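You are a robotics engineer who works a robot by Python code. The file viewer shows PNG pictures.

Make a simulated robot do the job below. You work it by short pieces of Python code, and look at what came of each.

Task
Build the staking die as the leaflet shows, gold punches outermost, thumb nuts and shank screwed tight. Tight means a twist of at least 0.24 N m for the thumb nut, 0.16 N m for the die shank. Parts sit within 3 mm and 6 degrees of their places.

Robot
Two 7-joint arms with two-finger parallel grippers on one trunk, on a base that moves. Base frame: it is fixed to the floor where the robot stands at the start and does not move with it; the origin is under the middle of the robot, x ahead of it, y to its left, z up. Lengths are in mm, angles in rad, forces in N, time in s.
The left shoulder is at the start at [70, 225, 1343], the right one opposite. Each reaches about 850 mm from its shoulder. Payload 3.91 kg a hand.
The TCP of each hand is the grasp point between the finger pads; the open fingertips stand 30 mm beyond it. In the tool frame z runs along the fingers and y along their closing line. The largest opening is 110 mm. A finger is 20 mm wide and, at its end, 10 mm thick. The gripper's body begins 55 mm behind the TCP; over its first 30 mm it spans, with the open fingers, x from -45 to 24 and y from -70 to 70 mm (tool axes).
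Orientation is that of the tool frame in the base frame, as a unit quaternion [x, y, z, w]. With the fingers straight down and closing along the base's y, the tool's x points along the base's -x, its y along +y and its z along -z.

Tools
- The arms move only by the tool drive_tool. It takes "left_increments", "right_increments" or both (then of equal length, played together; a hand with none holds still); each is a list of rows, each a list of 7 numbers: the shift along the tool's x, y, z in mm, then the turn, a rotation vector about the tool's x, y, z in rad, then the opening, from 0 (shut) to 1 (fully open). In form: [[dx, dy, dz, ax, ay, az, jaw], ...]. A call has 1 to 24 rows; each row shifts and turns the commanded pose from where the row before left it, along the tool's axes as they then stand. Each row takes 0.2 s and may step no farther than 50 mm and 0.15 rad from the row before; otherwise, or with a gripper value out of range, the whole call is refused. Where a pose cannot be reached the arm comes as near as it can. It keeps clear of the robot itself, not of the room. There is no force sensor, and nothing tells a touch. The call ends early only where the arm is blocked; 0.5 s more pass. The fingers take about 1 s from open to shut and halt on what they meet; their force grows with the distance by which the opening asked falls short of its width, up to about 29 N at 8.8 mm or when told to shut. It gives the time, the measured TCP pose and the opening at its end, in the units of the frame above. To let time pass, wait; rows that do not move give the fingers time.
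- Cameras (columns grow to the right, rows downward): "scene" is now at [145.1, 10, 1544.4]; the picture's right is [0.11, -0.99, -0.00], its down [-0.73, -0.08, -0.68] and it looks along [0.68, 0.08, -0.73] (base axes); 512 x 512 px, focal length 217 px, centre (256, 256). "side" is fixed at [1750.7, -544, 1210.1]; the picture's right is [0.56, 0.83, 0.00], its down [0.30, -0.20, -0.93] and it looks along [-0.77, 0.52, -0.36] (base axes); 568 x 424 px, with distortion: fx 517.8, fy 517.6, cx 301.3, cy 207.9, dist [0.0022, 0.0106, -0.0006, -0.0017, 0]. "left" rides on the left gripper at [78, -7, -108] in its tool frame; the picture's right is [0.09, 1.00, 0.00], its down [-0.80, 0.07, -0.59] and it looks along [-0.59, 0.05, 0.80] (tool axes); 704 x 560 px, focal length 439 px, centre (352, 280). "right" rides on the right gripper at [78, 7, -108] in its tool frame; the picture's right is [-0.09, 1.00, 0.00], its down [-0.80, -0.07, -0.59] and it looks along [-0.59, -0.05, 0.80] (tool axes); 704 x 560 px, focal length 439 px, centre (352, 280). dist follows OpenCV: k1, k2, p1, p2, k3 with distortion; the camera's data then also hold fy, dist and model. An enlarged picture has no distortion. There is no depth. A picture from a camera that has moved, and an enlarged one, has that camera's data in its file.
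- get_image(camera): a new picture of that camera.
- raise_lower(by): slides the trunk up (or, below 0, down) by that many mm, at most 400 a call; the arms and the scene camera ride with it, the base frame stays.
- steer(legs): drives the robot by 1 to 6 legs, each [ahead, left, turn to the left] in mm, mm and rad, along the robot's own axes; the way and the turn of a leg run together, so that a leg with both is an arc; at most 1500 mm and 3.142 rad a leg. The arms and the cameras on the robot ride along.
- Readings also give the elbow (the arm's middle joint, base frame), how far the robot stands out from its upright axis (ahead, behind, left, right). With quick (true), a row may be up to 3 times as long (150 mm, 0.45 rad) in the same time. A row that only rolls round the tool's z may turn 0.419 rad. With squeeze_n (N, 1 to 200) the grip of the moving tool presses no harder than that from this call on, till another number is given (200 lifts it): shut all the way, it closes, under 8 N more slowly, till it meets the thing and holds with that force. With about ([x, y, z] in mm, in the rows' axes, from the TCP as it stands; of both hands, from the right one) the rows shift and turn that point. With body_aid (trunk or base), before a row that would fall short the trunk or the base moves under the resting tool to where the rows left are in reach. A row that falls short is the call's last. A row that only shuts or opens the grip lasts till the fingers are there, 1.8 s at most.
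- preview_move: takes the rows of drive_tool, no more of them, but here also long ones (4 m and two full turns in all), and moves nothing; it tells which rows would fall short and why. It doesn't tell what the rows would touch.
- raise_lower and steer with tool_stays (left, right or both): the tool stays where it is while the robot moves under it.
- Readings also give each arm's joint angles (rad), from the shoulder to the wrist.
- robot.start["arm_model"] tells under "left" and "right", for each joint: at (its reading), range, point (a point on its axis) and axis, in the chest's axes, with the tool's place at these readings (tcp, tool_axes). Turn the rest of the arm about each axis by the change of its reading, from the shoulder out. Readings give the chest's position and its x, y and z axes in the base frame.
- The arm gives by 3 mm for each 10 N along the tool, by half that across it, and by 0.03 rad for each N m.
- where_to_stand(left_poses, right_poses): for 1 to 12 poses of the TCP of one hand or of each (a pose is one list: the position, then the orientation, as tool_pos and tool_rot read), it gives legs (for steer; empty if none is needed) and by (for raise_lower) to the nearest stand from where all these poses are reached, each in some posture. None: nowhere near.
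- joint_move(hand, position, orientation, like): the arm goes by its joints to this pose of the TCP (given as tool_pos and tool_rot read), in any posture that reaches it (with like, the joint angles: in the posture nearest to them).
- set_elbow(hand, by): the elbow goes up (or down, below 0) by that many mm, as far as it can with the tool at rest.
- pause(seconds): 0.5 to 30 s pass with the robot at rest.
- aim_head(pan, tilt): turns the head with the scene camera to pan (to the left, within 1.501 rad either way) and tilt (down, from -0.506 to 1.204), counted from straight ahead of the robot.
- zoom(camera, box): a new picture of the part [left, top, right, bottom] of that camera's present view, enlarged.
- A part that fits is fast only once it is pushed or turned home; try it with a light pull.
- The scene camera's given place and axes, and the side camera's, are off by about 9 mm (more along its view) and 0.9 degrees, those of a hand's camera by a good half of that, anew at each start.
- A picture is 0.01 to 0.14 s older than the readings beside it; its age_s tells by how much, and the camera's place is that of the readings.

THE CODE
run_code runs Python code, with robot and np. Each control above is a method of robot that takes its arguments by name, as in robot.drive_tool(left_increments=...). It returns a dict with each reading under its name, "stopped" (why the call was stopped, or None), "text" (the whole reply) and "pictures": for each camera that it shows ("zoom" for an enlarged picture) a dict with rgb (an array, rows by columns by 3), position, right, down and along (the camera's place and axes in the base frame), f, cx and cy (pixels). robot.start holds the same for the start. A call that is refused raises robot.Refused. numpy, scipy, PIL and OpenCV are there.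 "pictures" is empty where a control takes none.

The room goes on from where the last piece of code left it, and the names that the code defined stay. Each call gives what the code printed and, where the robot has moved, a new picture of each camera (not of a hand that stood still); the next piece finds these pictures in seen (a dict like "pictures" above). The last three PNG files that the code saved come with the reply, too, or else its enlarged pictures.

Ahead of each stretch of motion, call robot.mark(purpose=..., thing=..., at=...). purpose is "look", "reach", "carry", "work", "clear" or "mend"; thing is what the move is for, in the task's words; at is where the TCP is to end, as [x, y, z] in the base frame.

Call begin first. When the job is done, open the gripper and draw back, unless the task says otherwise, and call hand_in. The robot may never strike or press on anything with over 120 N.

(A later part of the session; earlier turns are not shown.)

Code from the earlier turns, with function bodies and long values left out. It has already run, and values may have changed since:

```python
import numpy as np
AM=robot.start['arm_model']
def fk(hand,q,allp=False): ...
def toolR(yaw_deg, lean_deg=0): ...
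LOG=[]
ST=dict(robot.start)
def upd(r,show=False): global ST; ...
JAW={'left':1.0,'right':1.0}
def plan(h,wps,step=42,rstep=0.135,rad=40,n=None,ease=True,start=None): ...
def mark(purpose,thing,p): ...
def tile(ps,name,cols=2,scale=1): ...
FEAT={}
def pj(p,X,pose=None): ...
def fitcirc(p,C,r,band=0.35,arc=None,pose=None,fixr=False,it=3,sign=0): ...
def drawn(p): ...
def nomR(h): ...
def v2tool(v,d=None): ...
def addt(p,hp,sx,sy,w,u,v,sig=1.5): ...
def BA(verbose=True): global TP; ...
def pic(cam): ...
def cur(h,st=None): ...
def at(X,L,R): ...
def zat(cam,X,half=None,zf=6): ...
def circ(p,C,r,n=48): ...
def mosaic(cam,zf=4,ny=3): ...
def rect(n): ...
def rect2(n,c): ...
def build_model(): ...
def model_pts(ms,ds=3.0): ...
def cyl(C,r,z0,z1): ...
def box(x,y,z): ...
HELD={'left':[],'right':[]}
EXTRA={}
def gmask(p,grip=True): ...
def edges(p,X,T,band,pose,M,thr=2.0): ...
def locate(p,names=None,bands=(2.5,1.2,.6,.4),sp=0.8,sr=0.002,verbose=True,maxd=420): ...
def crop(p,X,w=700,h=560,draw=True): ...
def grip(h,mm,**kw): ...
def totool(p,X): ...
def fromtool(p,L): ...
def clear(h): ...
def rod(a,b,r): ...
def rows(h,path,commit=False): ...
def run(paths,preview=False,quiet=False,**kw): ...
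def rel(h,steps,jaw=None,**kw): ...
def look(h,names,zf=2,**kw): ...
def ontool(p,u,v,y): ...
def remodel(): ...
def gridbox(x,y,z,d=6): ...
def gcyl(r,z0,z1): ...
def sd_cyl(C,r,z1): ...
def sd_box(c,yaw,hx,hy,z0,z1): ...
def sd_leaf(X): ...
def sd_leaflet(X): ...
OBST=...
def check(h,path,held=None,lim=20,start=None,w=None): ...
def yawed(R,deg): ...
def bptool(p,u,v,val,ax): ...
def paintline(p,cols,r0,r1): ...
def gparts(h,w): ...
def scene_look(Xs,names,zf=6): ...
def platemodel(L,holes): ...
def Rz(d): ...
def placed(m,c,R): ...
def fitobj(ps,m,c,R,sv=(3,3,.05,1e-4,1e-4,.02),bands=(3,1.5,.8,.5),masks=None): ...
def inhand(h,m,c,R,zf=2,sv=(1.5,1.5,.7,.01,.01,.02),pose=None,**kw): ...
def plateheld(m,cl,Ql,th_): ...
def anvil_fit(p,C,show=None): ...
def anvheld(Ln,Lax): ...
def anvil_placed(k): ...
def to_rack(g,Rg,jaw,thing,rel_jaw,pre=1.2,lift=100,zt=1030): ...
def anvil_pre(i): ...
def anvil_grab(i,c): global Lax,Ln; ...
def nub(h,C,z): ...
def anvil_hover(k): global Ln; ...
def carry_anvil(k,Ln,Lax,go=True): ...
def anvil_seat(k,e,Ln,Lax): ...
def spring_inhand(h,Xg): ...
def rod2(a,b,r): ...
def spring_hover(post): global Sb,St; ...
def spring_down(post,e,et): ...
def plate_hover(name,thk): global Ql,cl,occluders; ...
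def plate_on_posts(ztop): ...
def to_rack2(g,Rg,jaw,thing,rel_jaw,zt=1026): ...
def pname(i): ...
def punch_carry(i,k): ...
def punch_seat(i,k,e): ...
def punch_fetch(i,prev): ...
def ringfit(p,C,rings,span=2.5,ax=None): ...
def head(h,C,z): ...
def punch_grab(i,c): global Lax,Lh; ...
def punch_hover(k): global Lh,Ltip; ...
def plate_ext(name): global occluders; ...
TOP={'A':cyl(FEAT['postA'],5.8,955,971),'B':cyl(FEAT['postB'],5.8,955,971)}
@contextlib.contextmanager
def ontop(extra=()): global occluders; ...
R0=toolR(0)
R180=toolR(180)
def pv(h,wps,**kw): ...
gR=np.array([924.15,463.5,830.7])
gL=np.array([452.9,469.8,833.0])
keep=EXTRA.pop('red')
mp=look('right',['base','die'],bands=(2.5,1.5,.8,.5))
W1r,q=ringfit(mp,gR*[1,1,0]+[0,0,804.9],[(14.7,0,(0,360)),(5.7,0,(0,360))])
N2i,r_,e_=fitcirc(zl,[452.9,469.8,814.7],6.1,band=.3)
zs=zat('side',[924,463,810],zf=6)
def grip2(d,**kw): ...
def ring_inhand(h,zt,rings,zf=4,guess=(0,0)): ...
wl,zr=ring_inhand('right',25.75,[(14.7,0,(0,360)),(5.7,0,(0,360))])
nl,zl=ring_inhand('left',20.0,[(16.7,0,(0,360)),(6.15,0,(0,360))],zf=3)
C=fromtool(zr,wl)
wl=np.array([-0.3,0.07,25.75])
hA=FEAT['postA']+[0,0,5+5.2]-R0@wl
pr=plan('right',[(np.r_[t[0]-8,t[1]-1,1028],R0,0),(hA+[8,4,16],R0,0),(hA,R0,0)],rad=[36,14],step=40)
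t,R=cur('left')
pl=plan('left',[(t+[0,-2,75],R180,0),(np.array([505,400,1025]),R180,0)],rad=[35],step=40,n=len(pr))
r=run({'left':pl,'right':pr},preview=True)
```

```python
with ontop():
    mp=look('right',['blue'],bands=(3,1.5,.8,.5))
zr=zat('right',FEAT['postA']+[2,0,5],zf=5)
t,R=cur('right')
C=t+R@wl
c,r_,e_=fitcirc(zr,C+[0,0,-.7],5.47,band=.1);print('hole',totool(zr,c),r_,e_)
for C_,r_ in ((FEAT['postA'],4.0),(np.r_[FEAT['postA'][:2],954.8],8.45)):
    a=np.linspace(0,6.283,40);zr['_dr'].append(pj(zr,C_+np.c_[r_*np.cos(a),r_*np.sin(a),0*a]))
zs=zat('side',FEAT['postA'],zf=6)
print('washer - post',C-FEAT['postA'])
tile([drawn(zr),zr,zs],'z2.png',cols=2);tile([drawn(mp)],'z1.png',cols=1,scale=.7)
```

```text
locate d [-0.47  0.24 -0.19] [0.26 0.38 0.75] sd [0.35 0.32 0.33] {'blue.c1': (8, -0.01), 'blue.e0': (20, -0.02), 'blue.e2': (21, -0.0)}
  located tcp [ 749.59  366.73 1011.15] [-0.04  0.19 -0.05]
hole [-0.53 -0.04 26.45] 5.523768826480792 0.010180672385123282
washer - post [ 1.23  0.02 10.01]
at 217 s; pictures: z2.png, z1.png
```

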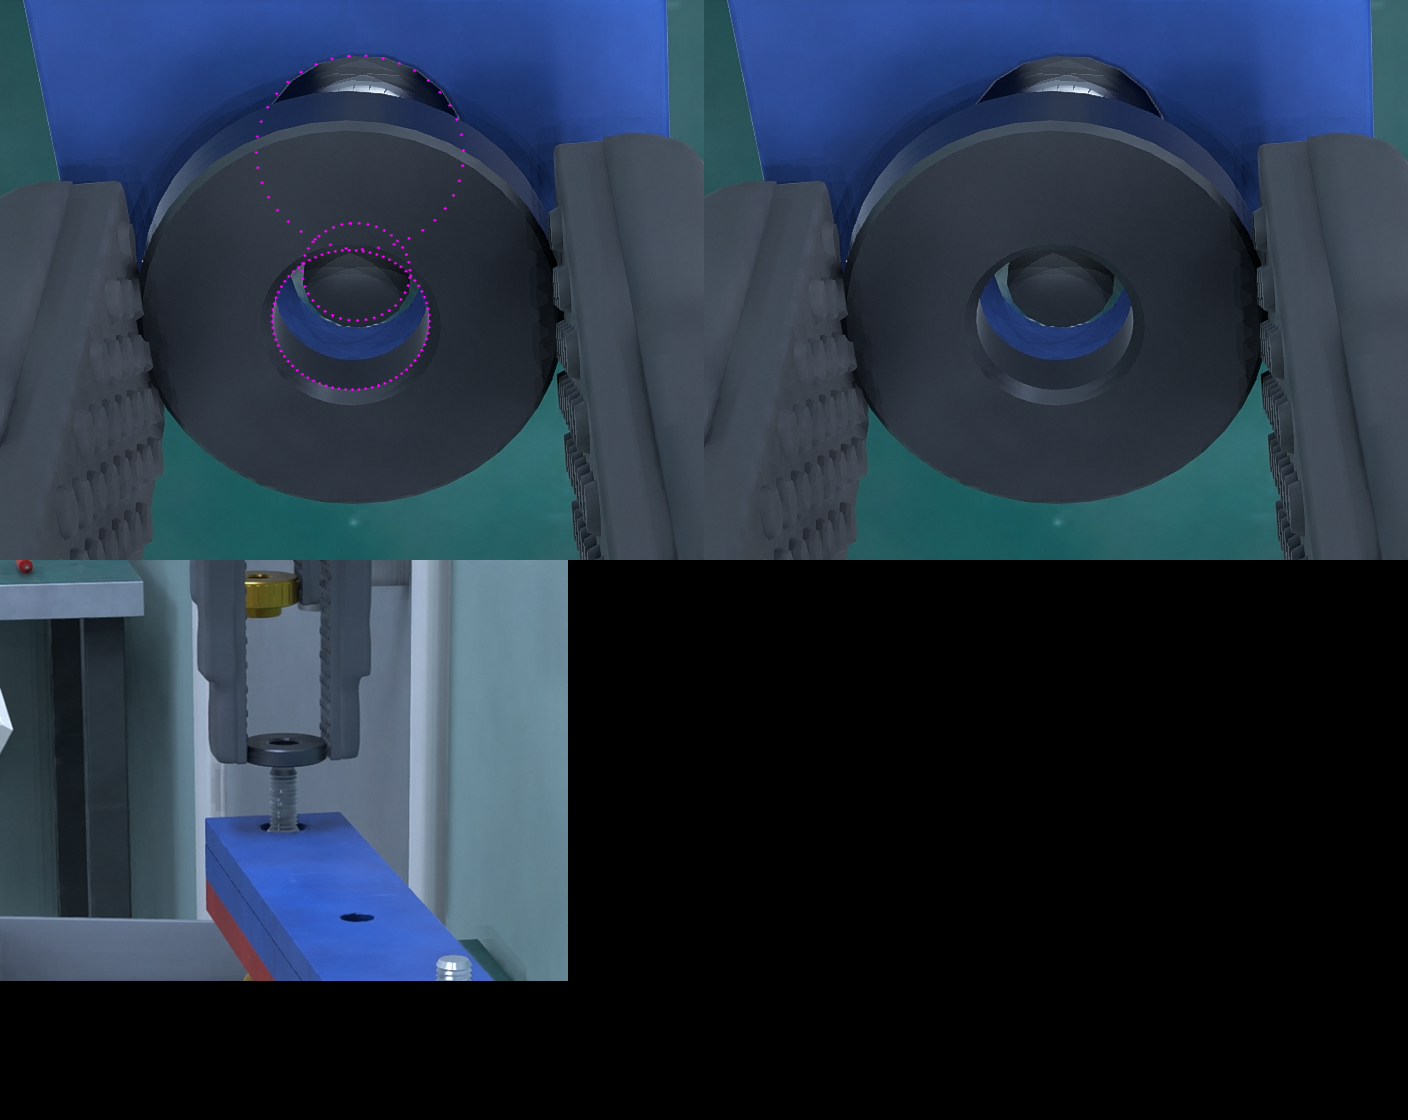

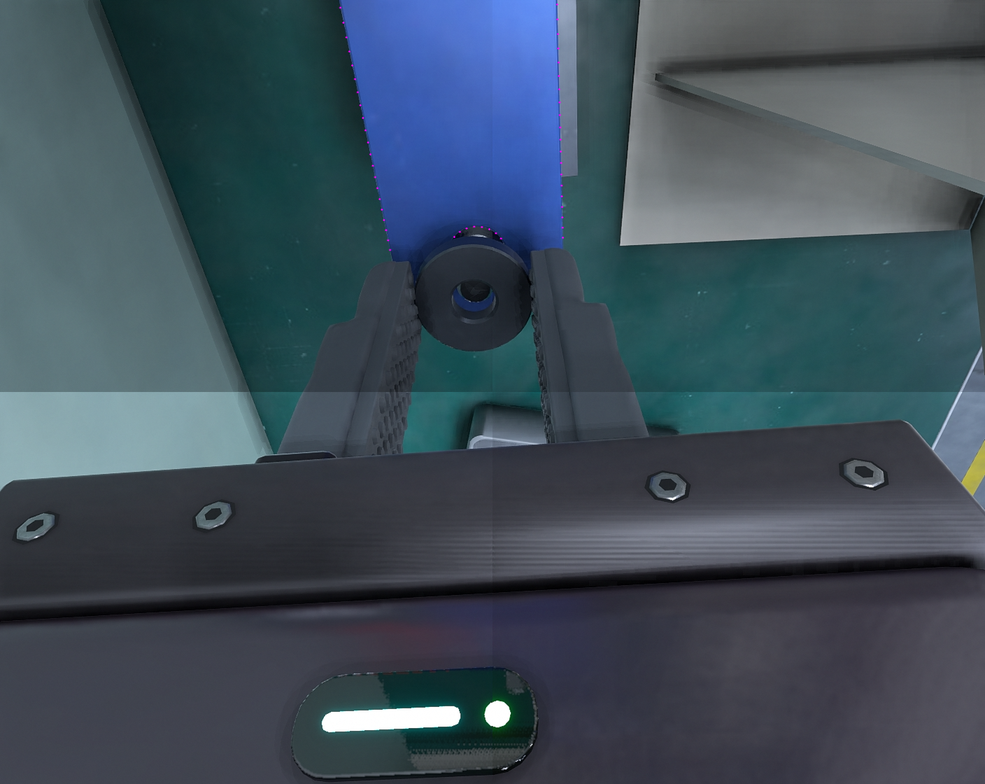

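```python
t0=cur('right')[0]
mark('carry','washer',t0+[-1.3,.1,-25.4])
rel('right',[(-1.3,.1,-1.5),(-1.3,.1,-4),(-1.3,.1,-7),(-1.3,.1,-10.5)])
zr=zat('right',FEAT['postA'],zf=5);zs=zat('side',FEAT['postA'],zf=6)
t,R=cur('right');c,r_,e_=fitcirc(zr,t+R@wl,6.2,band=.08,arc=(90,270),fixr=True);print('hole',totool(zr,c),r_,e_)
T,r_,e_=fitcirc(zr,FEAT['postA'],4.0,band=.2);print('post',totool(zr,T),r_,e_)
tile([drawn(zr),zs],'z2.png',cols=2)
```

```text
right tcp [747.63 366.32 999.87] yaw,lean,roll [-0.09  0.12 -0.03] w 28.3 elbow [1018.  311. 1361.] q [ 1.49 -0.2  -1.91  1.25 -1.23  0.02  1.47] chest z 1391.5 t 217.7
   off target [-0.65 -0.51 -0.78]
hole [-0.64 -0.13 25.75] 6.2 0.03478409063912888
post [-0.08 -0.01 24.48] 3.9643916806252277 0.011273095669205334
at 218 s; pictures: scene, right, side, z2.png
```

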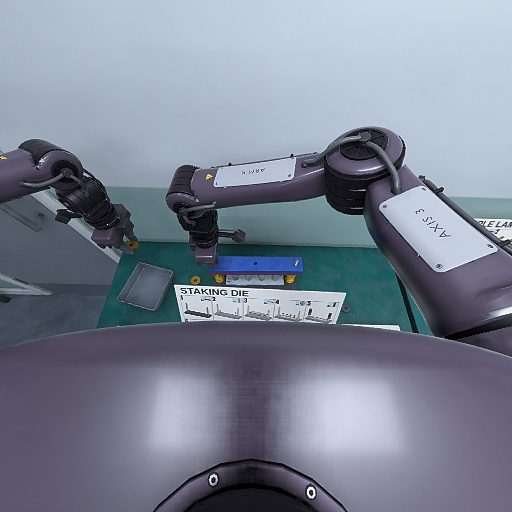

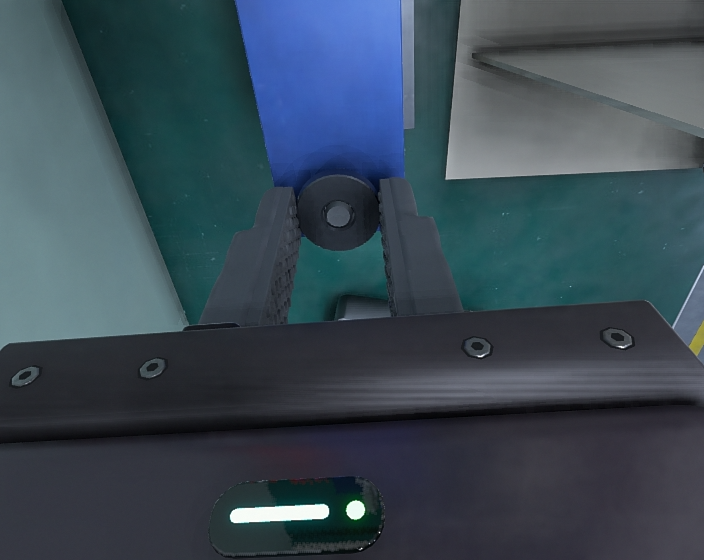

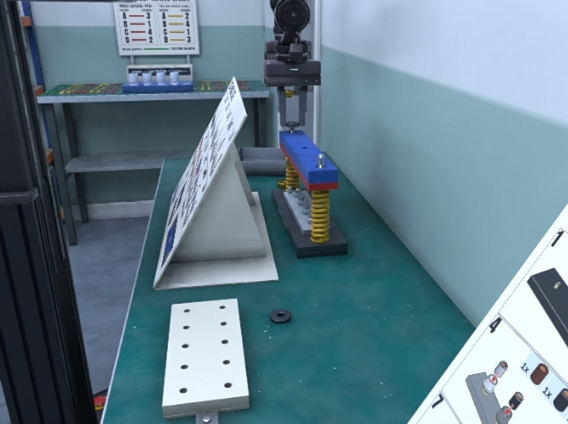

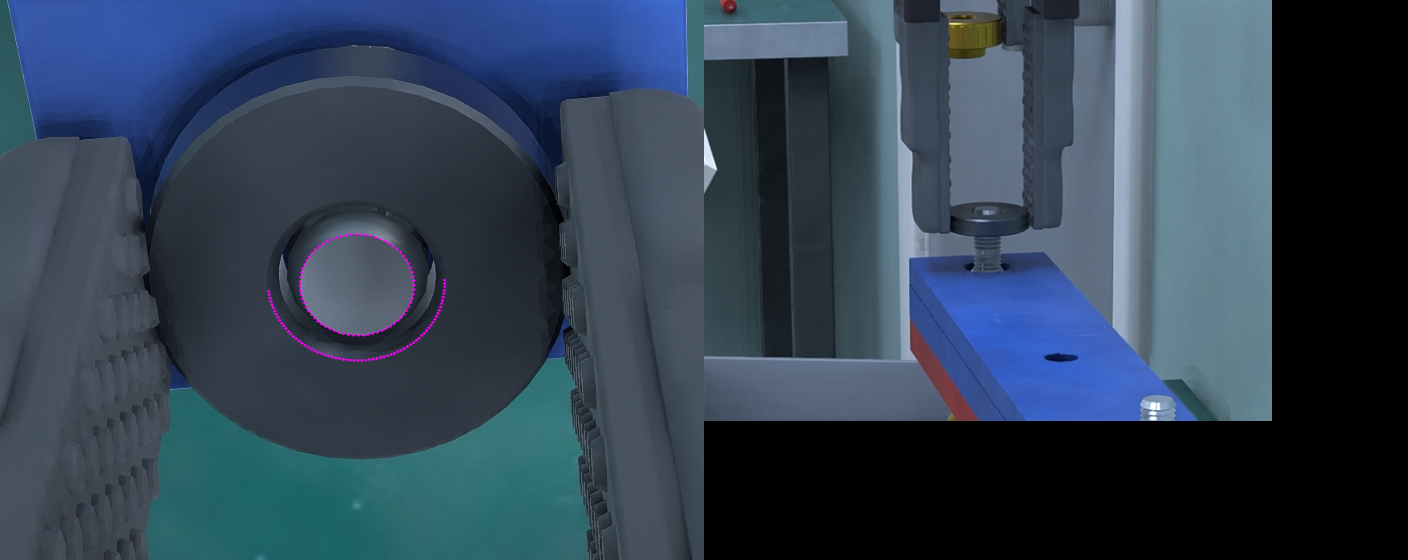

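```python
rel('right',[(.1,0,-5),(.15,0,-10),(.15,0,-13),(.15,0,-15)])
zs=zat('side',FEAT['postA']-[0,0,10],zf=6)
mark('clear','washer',cur('right')[0])
grip('right',42);HELD['right']=[]
zs2=zat('side',FEAT['postA']-[0,0,10],zf=6);zr=zat('right',FEAT['postA']-[0,0,10],zf=4)
tile([zs,zs2,zr],'z2.png',cols=2)
```

```text
right tcp [747.79 365.79 986.42] yaw,lean,roll [-0.04  0.16 -0.08] w 28.3 elbow [1012.  307. 1358.] q [ 1.48 -0.22 -1.96  1.23 -1.19  0.03  1.47] chest z 1389.6 t 218.8
   off target [ 0.   -0.53  1.56]
right width 42.5 t 219.6
at 220 s; pictures: scene, right, side, z2.png
```

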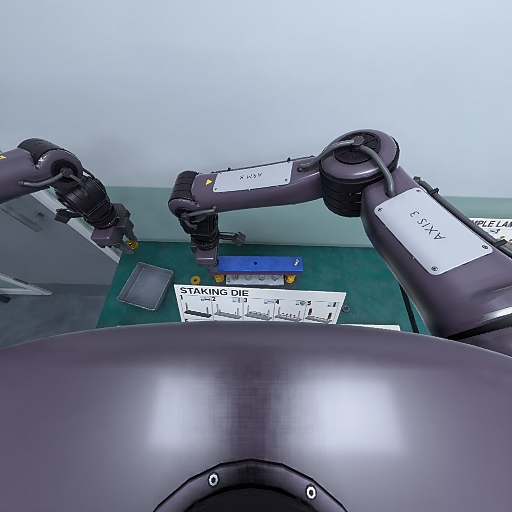

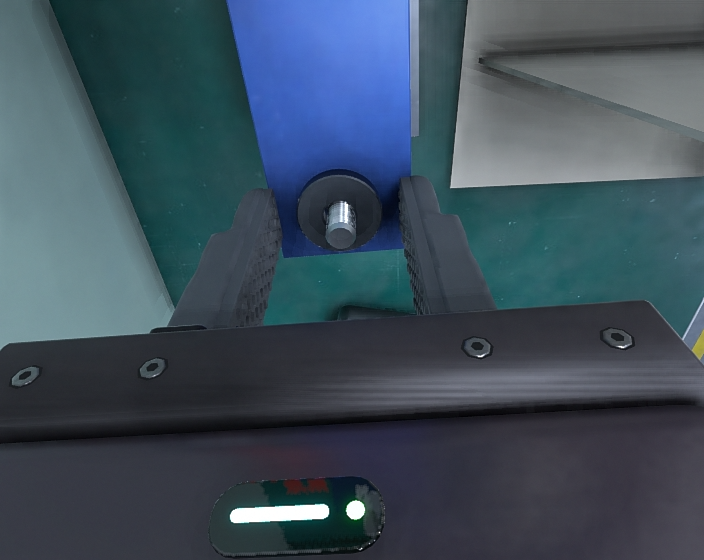

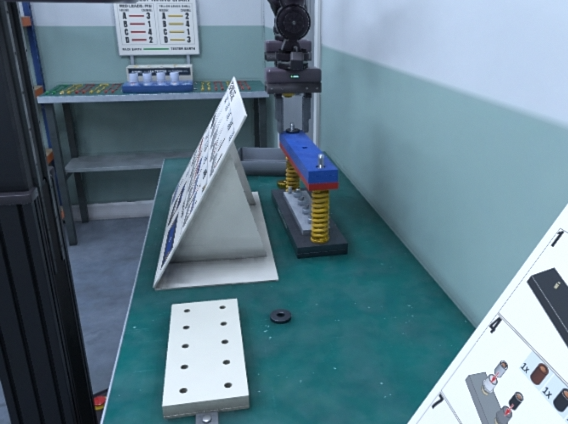

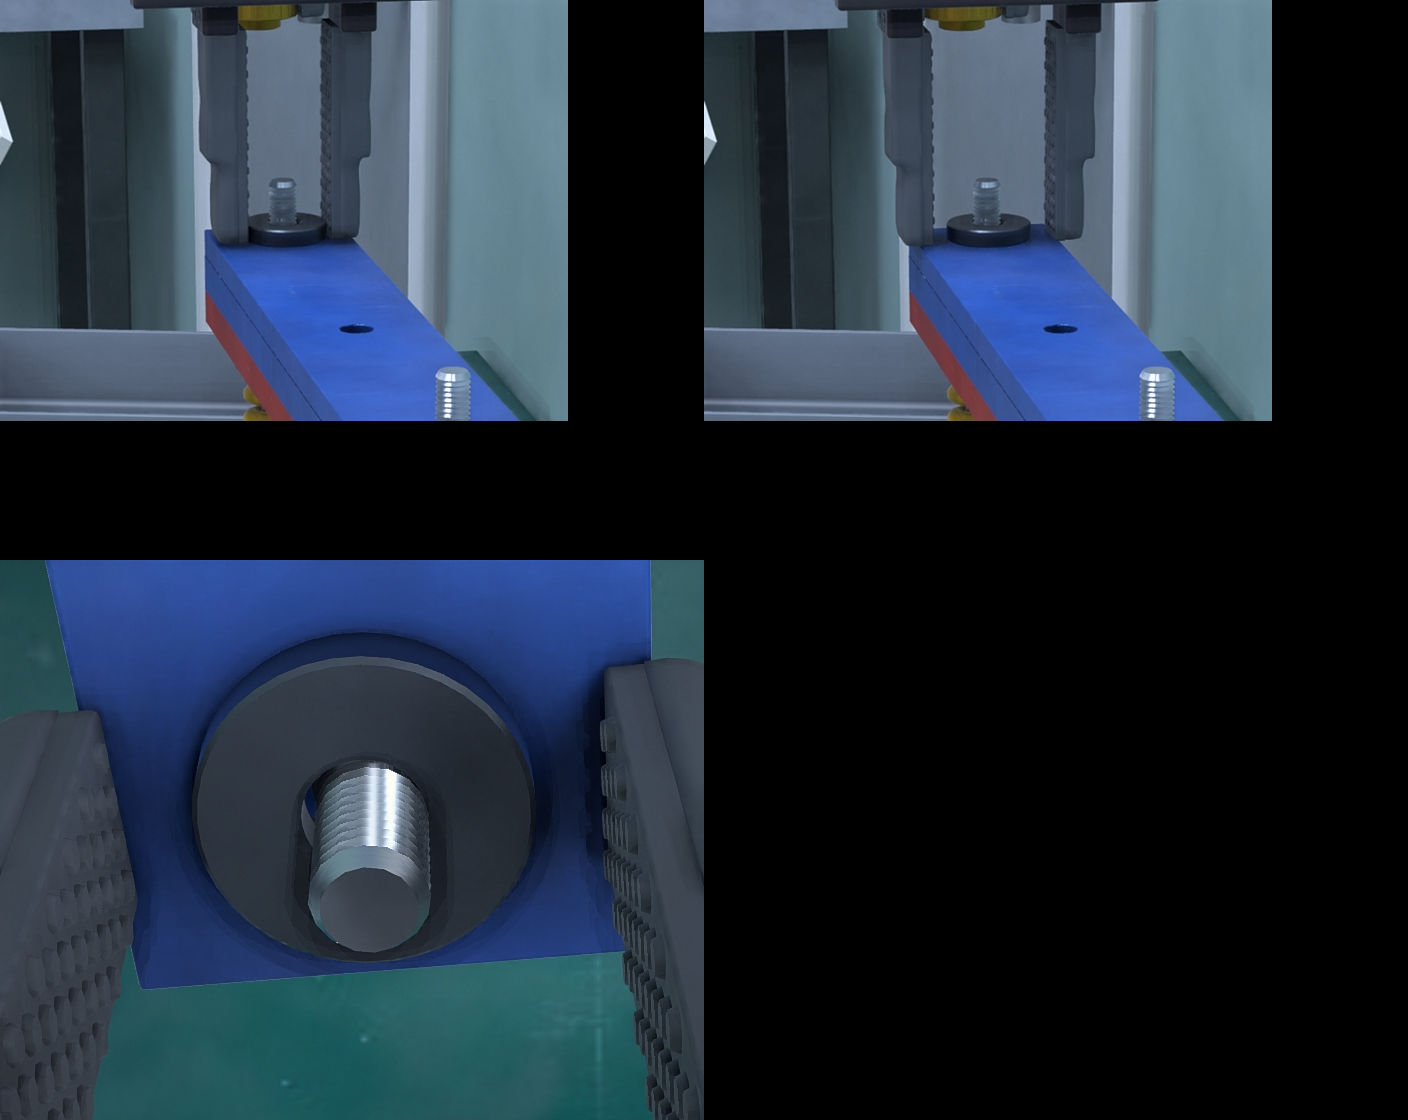

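```python
OBST['washA']=sd_cyl(FEAT['postA'],15,960);TOP['wA']=cyl(FEAT['postA'],16,954.8,960)
t,R=cur('right')
pv('right',[(t+[0,0,40],None,50),(np.array([657,362.5,1020]),R0,50),(np.array([657,362.5,834]),R0,50)])
gR=np.r_[FEAT['wash2'][:2],846]
pr=plan('right',[(t+[3,0,40],None,42),(np.array([1195,352,1028]),R0,42),(np.r_[gR[:2],905],R0,42),(gR,R0,42)],rad=[20,75,30],step=45)
for a in pr: print(a[0].round())
check('right',pr,lim=40)
r=run({'right':pr},preview=True)
if 'every row' in r['text']:
    mark('reach','washer',gR)
    run({'right':pr});clear('right')
    mp=look('right',['rack'],bands=(3,1.5,.8,.5))
    W2,q=ringfit(mp,FEAT['wash2'],[(14.3,0,(90,270)),(5.5,-.7,(0,360))]);print(W2,q,totool(mp,W2))
    tile([drawn(mp)],'z1.png',cols=1,scale=.7)
```

```text
9 rows: right hand would fall short: row 3, 4, 5, 6, 7, 8, 9 (row 3: the arm would meet the robot's body; short by 18.0 mm and 0.0 rad; no clear posture reaches the last pose from here; it does with the base 0.0 mm ahead and 100.0 to the left; with body_aid the robot looks for a place from which the rows are in reach)
[ 749.  366. 1010.]
[ 785.  365. 1026.]
[ 829.  364. 1026.]
[ 873.  362. 1026.]
[ 917.  361. 1027.]
[ 961.  359. 1027.]
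[1005.  358. 1027.]
[1049.  357. 1027.]
[1093.  355. 1027.]
[1137.  353. 1027.]
[1177.  342. 1013.]
[1196.  320.  982.]
[1199.  295.  946.]
[1201.  272.  909.]
[1201.  266.  866.]
[1201.  266.  846.]
16 rows; near: fing-washA 6.9@0, fing-blue 9.2@0, fing-wash2 12.5@15, fing-postA 15.5@0, fing-table 16.3@15, fing-postB 22.5@6, fing-rack 27.1@15, fing-red 30.7@0
16 rows: every row is in reach
right tcp [1202.71  267.09  846.19] yaw,lean,roll [-0.03  0.07 -0.01] w 42.5 elbow [1360.  150. 1327.] q [ 1.2   1.12 -2.17  1.77 -0.66 -0.32  0.54] chest z 1390.5 t 223.9
   off target [1.71 1.59 0.19]
right axis-to-leaflet: upper 362 fore 141 wrist 123 wrist5 [1224.  273. 1109.]
locate d [-0.55 -0.97  0.03] [-0.9   0.39 -0.02] sd [0.3  0.26 0.38] {'rack.c5': (22, -0.29), 'rack.c6': (21, -0.17), 'rack.c9': (19, -0.14), 'rack.e2': (29, -0.01), 'rack.e3': (26, -0.0)}
  located tcp [1202.16  266.12  846.22] [-0.03  0.09  0.04]
[1200.56  265.51  804.9 ] 1.9841059323467398 [-1.53  0.58 41.32]
at 224 s; pictures: scene, right, side, z1.png
```

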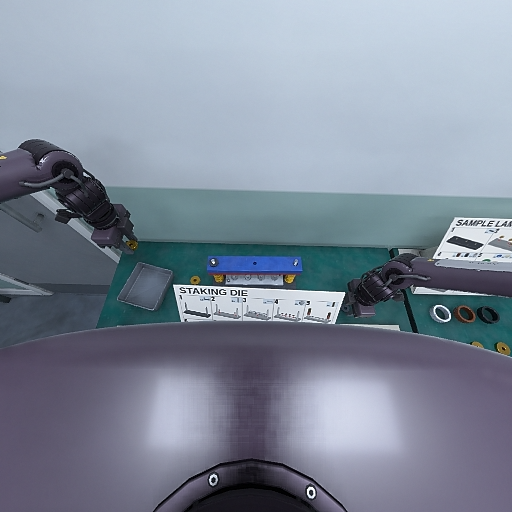

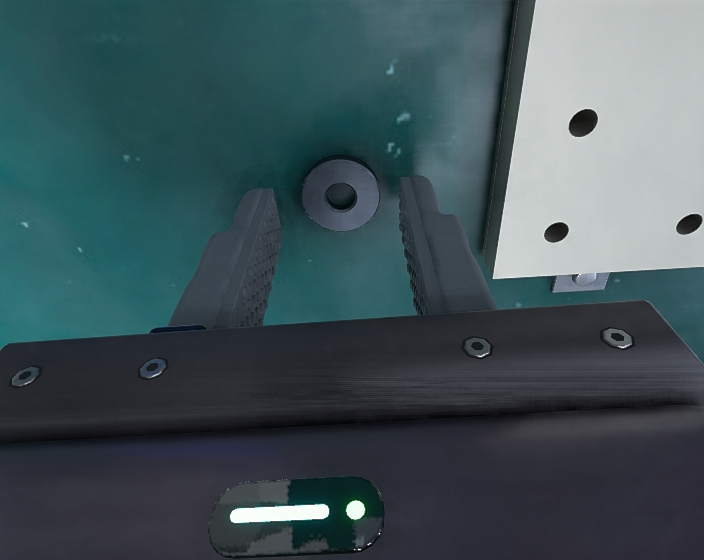

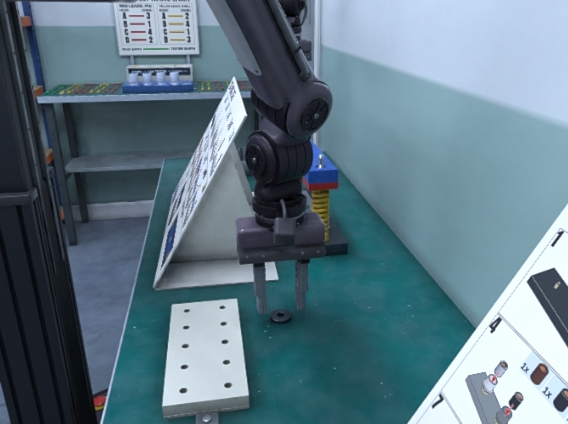

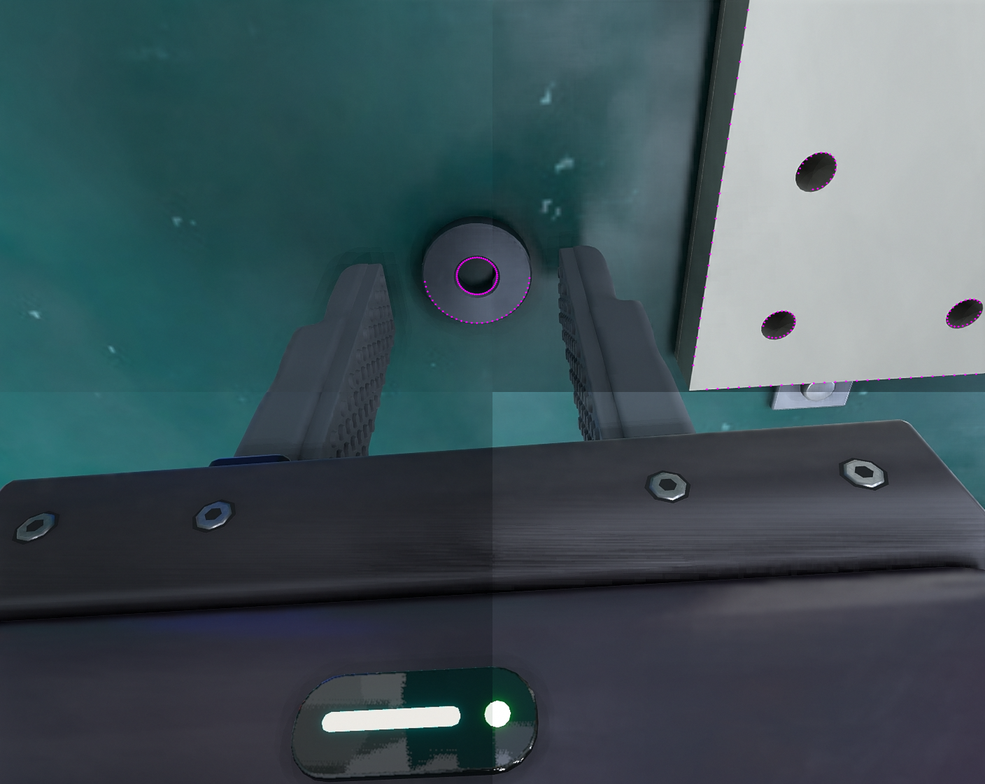

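```python
gR=np.array([1200.56,265.51,830.65])
pr=plan('right',[(gR,R0,38)],n=3)
mark('reach','washer',gR)
run({'right':pr})
mp=look('right',['rack'],bands=(3,1.5,.8,.5))
W2,q=ringfit(mp,np.r_[gR[:2],804.9],[(14.3,0,(90,270)),(5.5,-.7,(0,360))]);l=totool(mp,W2);print(W2,q,l)
if abs(l[0])<1.5 and abs(l[1])<2 and 25<l[2]<26.6:
    grip('right',0)
    wl,zr=ring_inhand('right',l[2],[(14.3,0,(90,270)),(5.5,-.7,(0,360))])
    tile([drawn(zr)],'z1.png',cols=1)
for yaw in (180,90,270):
    print(yaw);pv('left',[(np.r_[FEAT['postB'][:2],1040]+[-200,0,0],R180,44),(np.r_[FEAT['postB'][:2],1020],toolR(yaw),44),(np.r_[FEAT['postB'][:2],990],toolR(yaw),44)])
```

```text
right tcp [1200.48  265.06  831.16] yaw,lean,roll [-0.12  0.09 -0.22] w 37.9 elbow [1351.  155. 1321.] q [ 1.16  1.09 -2.17  1.73 -0.62 -0.32  0.54] chest z 1390.5 t 225.4
   off target [-0.08 -0.45  0.51]
locate d [-0.06  0.47 -0.33] [0.62 0.02 0.11] sd [0.31 0.29 0.44] {'rack.c6': (23, -0.17), 'rack.c9': (18, -0.14), 'rack.e2': (29, -0.0)}
  located tcp [1200.42  265.53  830.82] [-0.11  0.1  -0.26]
[1200.71  265.42  804.9 ] 2.1230834430352346 [ 0.33  0.23 25.92]
right width 28.8 t 226.6
right in hand [ 0.1  -0.05 25.92] q 2.11
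180
9 rows: every row is in reach
90
9 rows: every row is in reach
270
9 rows: every row is in reach
at 227 s; pictures: scene, right, side, z1.png
```

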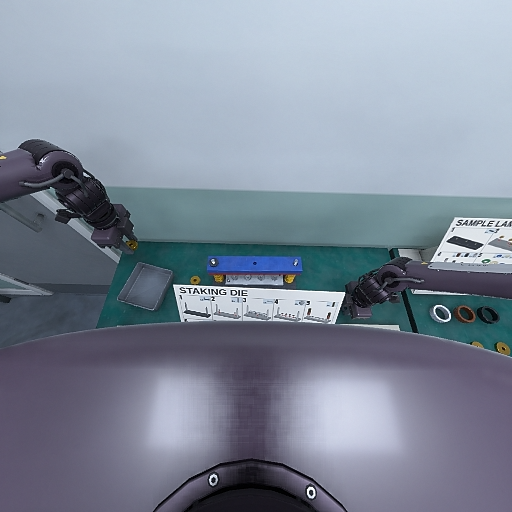

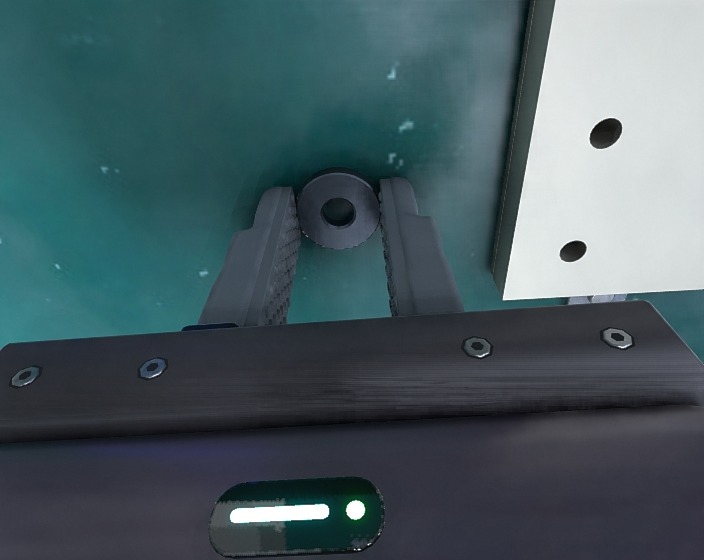

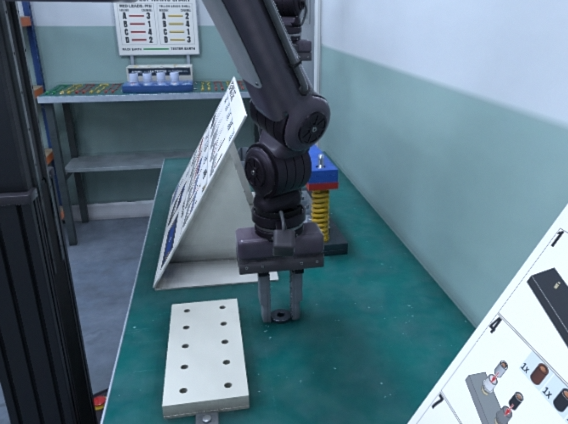

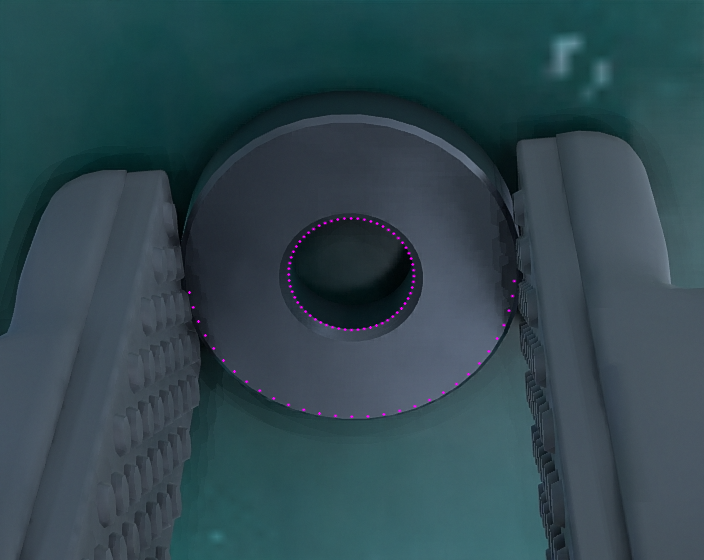

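```python
OBST.pop('wash2');HELD['right']=[wl+cyl([0,0],15,0,5.2)]
t,R=cur('right');hB=FEAT['postB']+[0,0,5+5.2]-R0@wl
pr=plan('right',[(t+[0,2,60],R0,0),(np.array([1175,352,1020]),R0,0),(hB+[12,0,17],R0,0),(hB,R0,0)],rad=[28,70,14],step=42)
for a in pr: print(a[0].round())
check('right',pr,held=HELD['right'][0],w=29,lim=40)
r=run({'right':pr},preview=True)
def washer_hover(post):
    with ontop():
        mp=look('right',['blue'],bands=(3,1.5,.8,.5))
    zr=zat('right',FEAT[post]+[2,0,5],zf=5);t,R=cur('right')
    c,r_,e_=fitcirc(zr,t+R@wl+[0,0,-.7],5.5,band=.1);print('hole in hand',totool(zr,c),r_,e_)
    T,r_,e_=fitcirc(zr,FEAT[post],4.0,band=.2,arc=(120,240),fixr=True);print('post seen',T-FEAT[post],e_)
    print('washer - post(model)',c-FEAT[post],' washer - post(seen)',c-T)
    zs=zat('side',FEAT[post],zf=6);tile([drawn(zr),zs],'z2.png',cols=2);return c,T
if 'every row' in r['text']:
    mark('carry','washer',hB)
    run({'right':pr});clear('right')
    c,T=washer_hover('postB')
```

```text
[1200.  265.  854.]
[1199.  272.  895.]
[1192.  293.  931.]
[1186.  316.  965.]
[1170.  337.  997.]
[1138.  353. 1018.]
[1098.  360. 1024.]
[1056.  364. 1026.]
[1015.  367. 1026.]
[1003.  368. 1012.]
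10 rows; near: held-table 8.0@0, fing-table 9.1@0, held-postB 11.1@9, fing-postB 11.3@9, held-blue 25.6@9, fing-blue 26.7@9, fing-rack 30.1@0
10 rows: every row is in reach
right tcp [1002.21  367.98 1009.63] yaw,lean,roll [-0.16  0.15 -0.2 ] w 28.8 elbow [1259.  274. 1369.] q [ 1.51  0.64 -1.89  1.87 -1.24 -0.15  1.21] chest z 1389.6 t 229.2
   off target [-0.68  0.43 -1.88]
right axis-to-leaflet: upper 337 fore 250 wrist 147 wrist5 [1009.  372. 1277.]
locate d [0.85 0.99 0.81] [ 1.21 -0.56  0.21] sd [0.33 0.33 0.41] {'blue.c2': (11, -0.23), 'blue.e0': (6, 0.04), 'blue.e1': (16, 0.04), 'blue.e2': (13, 0.06)}
  located tcp [1003.06  368.97 1010.44] [-0.15  0.12 -0.27]
hole in hand [ 0.22 -0.16 26.62] 5.502984179524206 0.006798998873605466
post seen [0.42 0.26 0.  ] 0.020711106074421615
washer - post(model) [0.24 1.65 8.43]  washer - post(seen) [-0.18  1.4   8.43]
at 229 s; pictures: scene, right, side, z2.png
```

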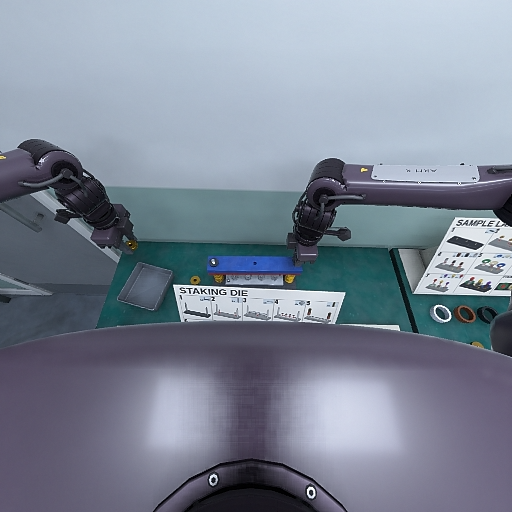

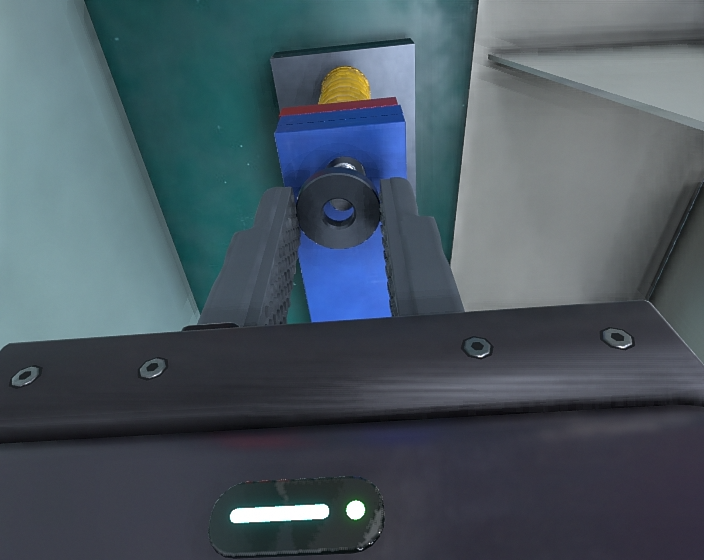

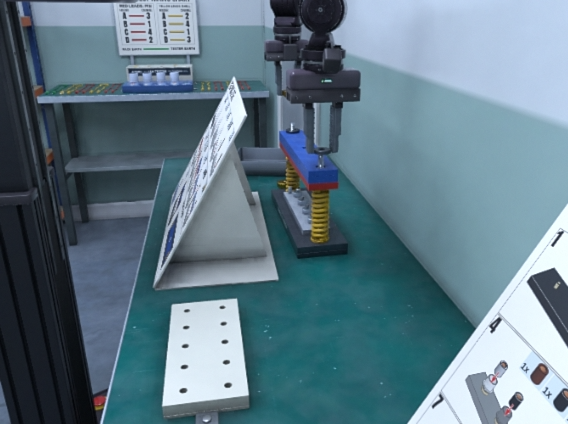

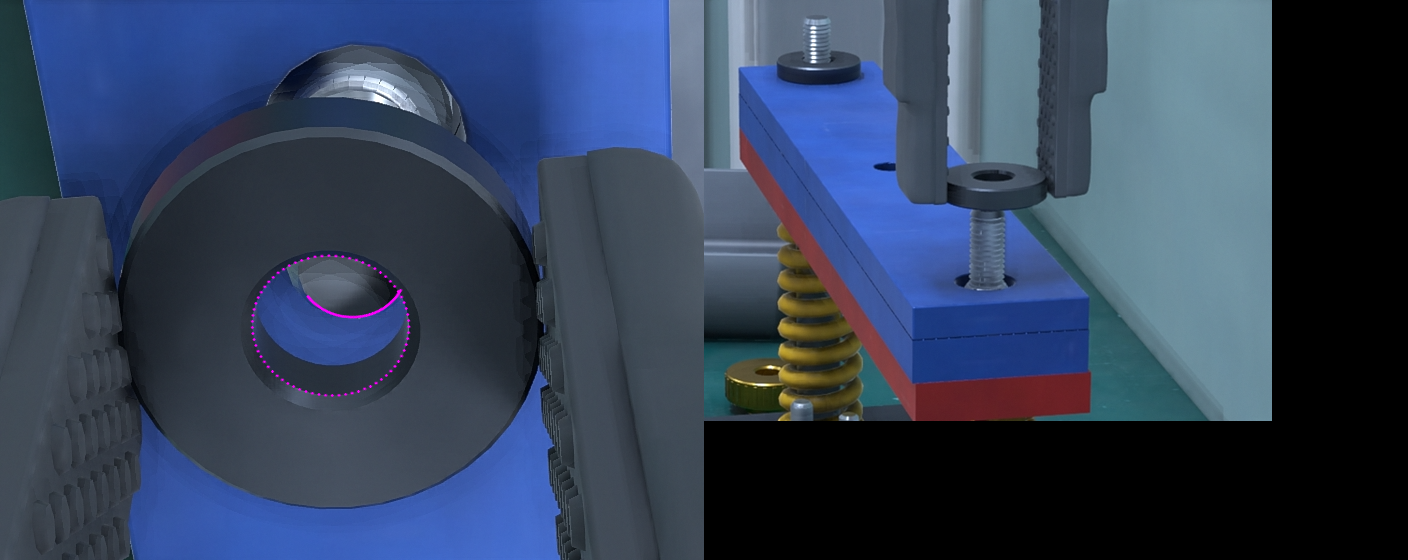

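```python
t0=cur('right')[0]
mark('carry','washer',t0+[0,-1.45,-24.6])
rel('right',[(0,-1.45,-1),(0,-1.45,-3.5),(0,-1.45,-7),(0,-1.45,-12),(0,-1.45,-18),(0,-1.45,-22.5),(0,-1.45,-24.7)])
zr=zat('right',FEAT['postB']-[0,0,12],zf=4);zs=zat('side',FEAT['postB']-[0,0,10],zf=6)
tile([zr,zs],'z2.png',cols=2)
```

```text
right tcp [1003.45  367.43  986.99] yaw,lean,roll [-0.07 -0.01 -0.05] w 28.8 elbow [1259.  272. 1358.] q [ 1.46  0.62 -1.91  1.83 -1.2  -0.19  1.18] chest z 1390.5 t 230.8
   off target [ 0.39 -0.09  1.25]
at 231 s; pictures: scene, right, side, z2.png
```

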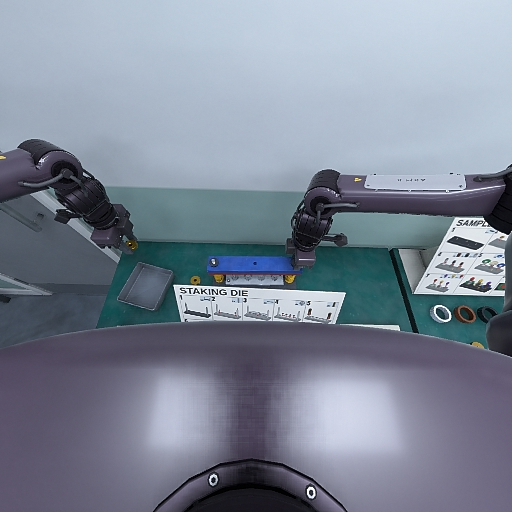

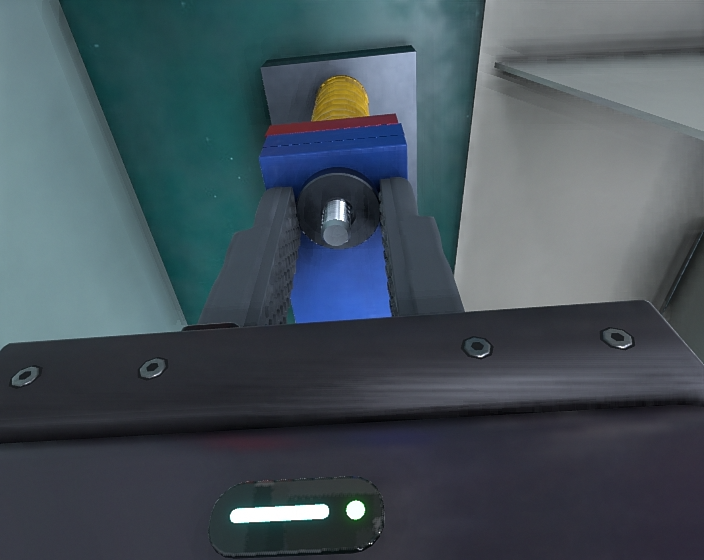

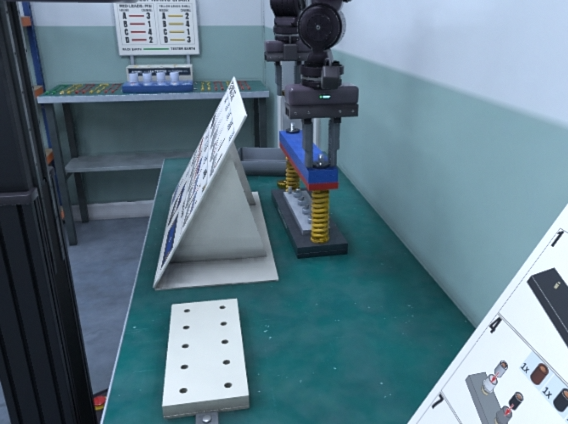

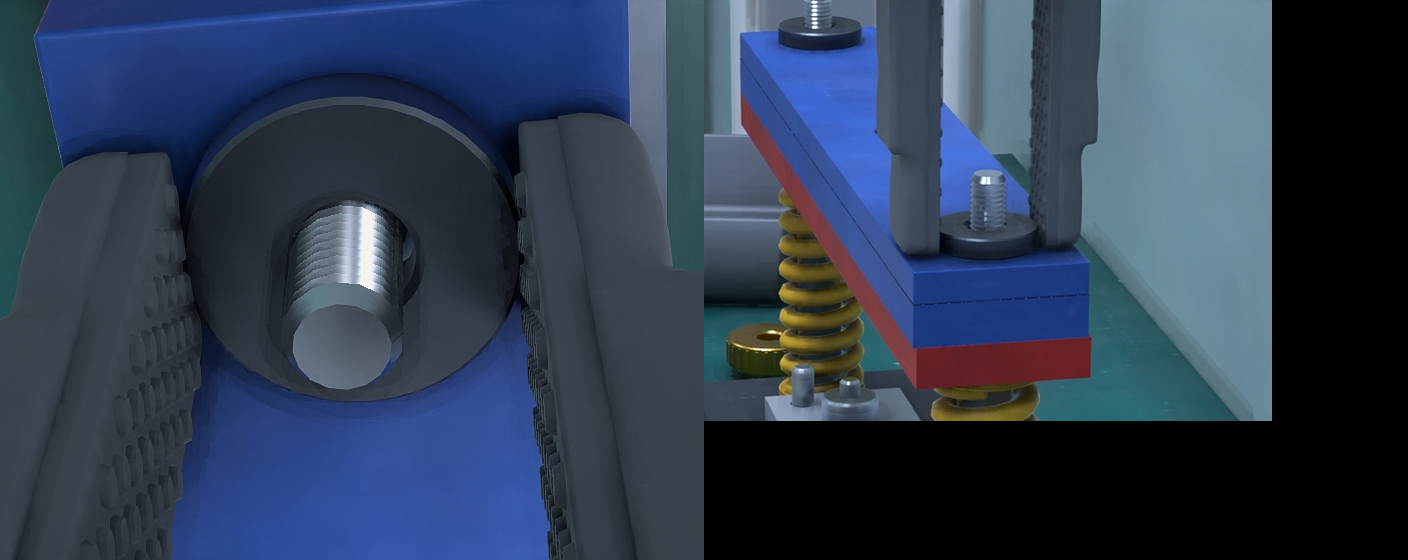

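```python
mark('clear','washer',cur('right')[0])
grip('right',44);HELD['right']=[]
OBST['washB']=sd_cyl(FEAT['postB'],15,960);TOP['wB']=cyl(FEAT['postB'],16,954.8,960)
for h in ('left','right'):
    q=np.array(ST[h+'_joint angles']);t,Rt,pts,axs=fk(h,q,True);print(h,q,'j7 axis . tool z',axs[6]@Rt[:,2],AM[h]['range'])
print(ST['text'])
print([l['text'].split('\n') for l in LOG[-9:-8]])
```

```text
right width 43.6 t 232.0
left [ 1.57  1.18 -1.89  1.72 -1.24 -0.05  0.54] j7 axis . tool z -1.0000274246239453 [[-1.15192, 2.96706], [-0.40143, 2.56563], [-2.56563, 2.56563], [0.03491, 2.51327], [-1.46608, 1.46608], [-2.00713, 2.00713], [-3.00197, 3.00197]]
right [ 1.46  0.62 -1.91  1.83 -1.2  -0.19  1.18] j7 axis . tool z 1.000030464535956 [[-1.15192, 2.96706], [-0.40143, 2.56563], [-2.56563, 2.56563], [0.03491, 2.51327], [-1.46608, 1.46608], [-2.00713, 2.00713], [-3.00197, 3.00197]]
clock: 232.0
left_tool_pos: [618.8, 174.4, 1024.9]
left_tool_rot: [0.196, 0.981, 0.0, 0.001]
left_gripper_width: 33.2
left_joint angles: [1.567, 1.176, -1.894, 1.717, -1.243, -0.047, 0.539]
left_elbow: [410.1, 0.3, 1382.6]
right_tool_pos: [1067.3, -49.0, 985.8]
right_tool_rot: [0.98, -0.198, 0.0, -0.001]
right_gripper_width: 43.6
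right_joint angles: [1.464, 0.623, -1.909, 1.827, -1.199, -0.188, 1.182]
right_elbow: [1263.4, -230.1, 1352.5]
right joints allow a turn about the tool's z of: [1.92, -4.363]
trunk travel left (down, up): [-887.0, 53.0]
robot x, y, heading: [784.6, -379.1, 1.171]
stands out: [503.0, 265.0, 567.0, 456.0]
chest position: [783.7, -374.1, 1390.5]
chest axes: [[0.3899, 0.9209, -0.0041], [-0.9209, 0.3899, -0.0011], [0.0006, 0.0042, 1.0]]
head pan, tilt: [0.0, 1.1]
[['clock: 217.7', 'left_tool_pos: [619.6, 174.2, 1024.7]', 'left_tool_rot: [0.196, 0.981, 0.0, 0.001]', 'left_gripper_width: 33.2', 'left_joint angles: [1.529, 1.178, -1.845, 1.717, -1.258, -0.061, 0.538]', 'left_elbow: [408.0, -1.4, 1379.3]', 'right_tool_pos: [831.1, 48.2, 999.6]', 'right_tool_rot: [0.98, -0.198, -0.001, 0.0]', 'right_gripper_width: 28.3', 'right_joint angles: [1.489, -0.204, -1.913, 1.251, -1.23, 0.021, 1.468]', 'right_elbow: [1059.0, -106.1, 1361.3]', "right joints allow a turn about the tool's z of: [1.571, -2.094]", 'trunk travel left (down, up): [-887.0, 53.0]', 'robot x, y, heading: [784.6, -379.1, 1.171]', 'stands out: [503.0, 265.0, 568.0, 287.0]', 'chest position: [782.7, -374.3, 1391.5]', 'chest axes: [[0.3899, 0.9208, -0.0042], [-0.9209, 0.3899, -0.0025], [-0.0007, 0.0049, 1.0]]', 'head pan, tilt: [0.0, 1.1]']]
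at 232 s; pictures: scene, right, side
```

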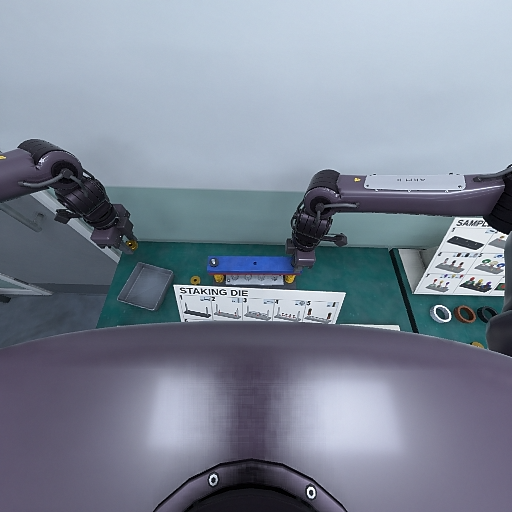

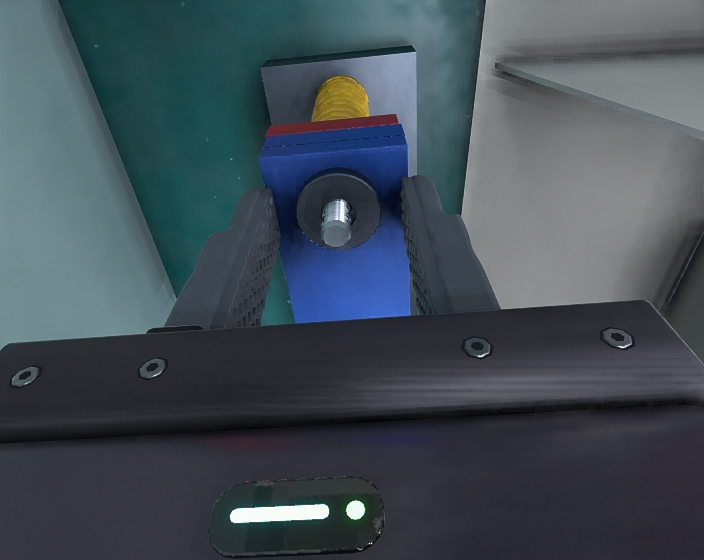

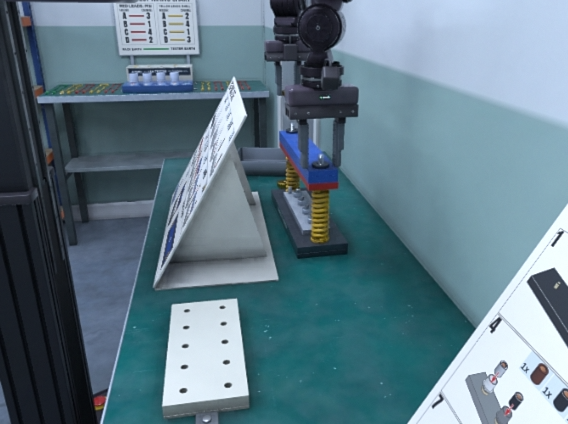

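```python
t,R=cur('right')
pr=plan('right',[(t+[2,0,42],None,44),(np.array([1255,365,1045]),R0,50)],rad=[22],step=40)
check('right',pr,lim=15)
Y0=252
RL=toolR(Y0)
hB=FEAT['postB']+[0,0,5+15]-RL@nl
pl=plan('left',[(np.array([760,375,1036]),toolR(222),0),(hB+[-12,0,17],RL,0),(hB,RL,0)],rad=[60,14],step=42)
for a,b in zip(pl,pr+[pr[-1]]*20): print(a[0].round(),b[0].round())
check('left',pl,held=HELD['left'][0],w=34,lim=60)
r=run({'left':pl,'right':pr},preview=True)
```

```text
9 rows; near: fing-washB 7.3@0, fing-blue 8.2@0
[ 526.  397. 1025.] [1004.  367. 1006.]
[ 564.  394. 1027.] [1025.  367. 1030.]
[ 603.  390. 1029.] [1061.  367. 1032.]
[ 642.  386. 1031.] [1096.  366. 1034.]
[ 681.  383. 1032.] [1132.  366. 1037.]
[ 720.  379. 1034.] [1168.  366. 1039.]
[ 759.  376. 1035.] [1203.  365. 1042.]
[ 798.  374. 1035.] [1239.  365. 1044.]
[ 837.  372. 1035.] [1255.  365. 1045.]
[ 875.  371. 1034.] [1255.  365. 1045.]
[ 914.  370. 1034.] [1255.  365. 1045.]
[ 953.  368. 1033.] [1255.  365. 1045.]
[ 992.  367. 1029.] [1255.  365. 1045.]
[1003.  367. 1015.] [1255.  365. 1045.]
14 rows; near: held-postB 12.9@13, fing-postB 15.5@13, held-washB 20.5@13, held-postA 23.9@6, fing-washB 25.5@13, held-blue 25.6@13, fing-postA 28.6@5, fing-blue 30.6@13, held-washA 39.0@5, fing-washA 43.6@5, held-red 47.1@13, fing-red 52.1@13, cam-leaflet 59.2@13, held-sprB 59.4@13
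14 rows: every row is in reach
at 232 s; pictures: scene, side
```

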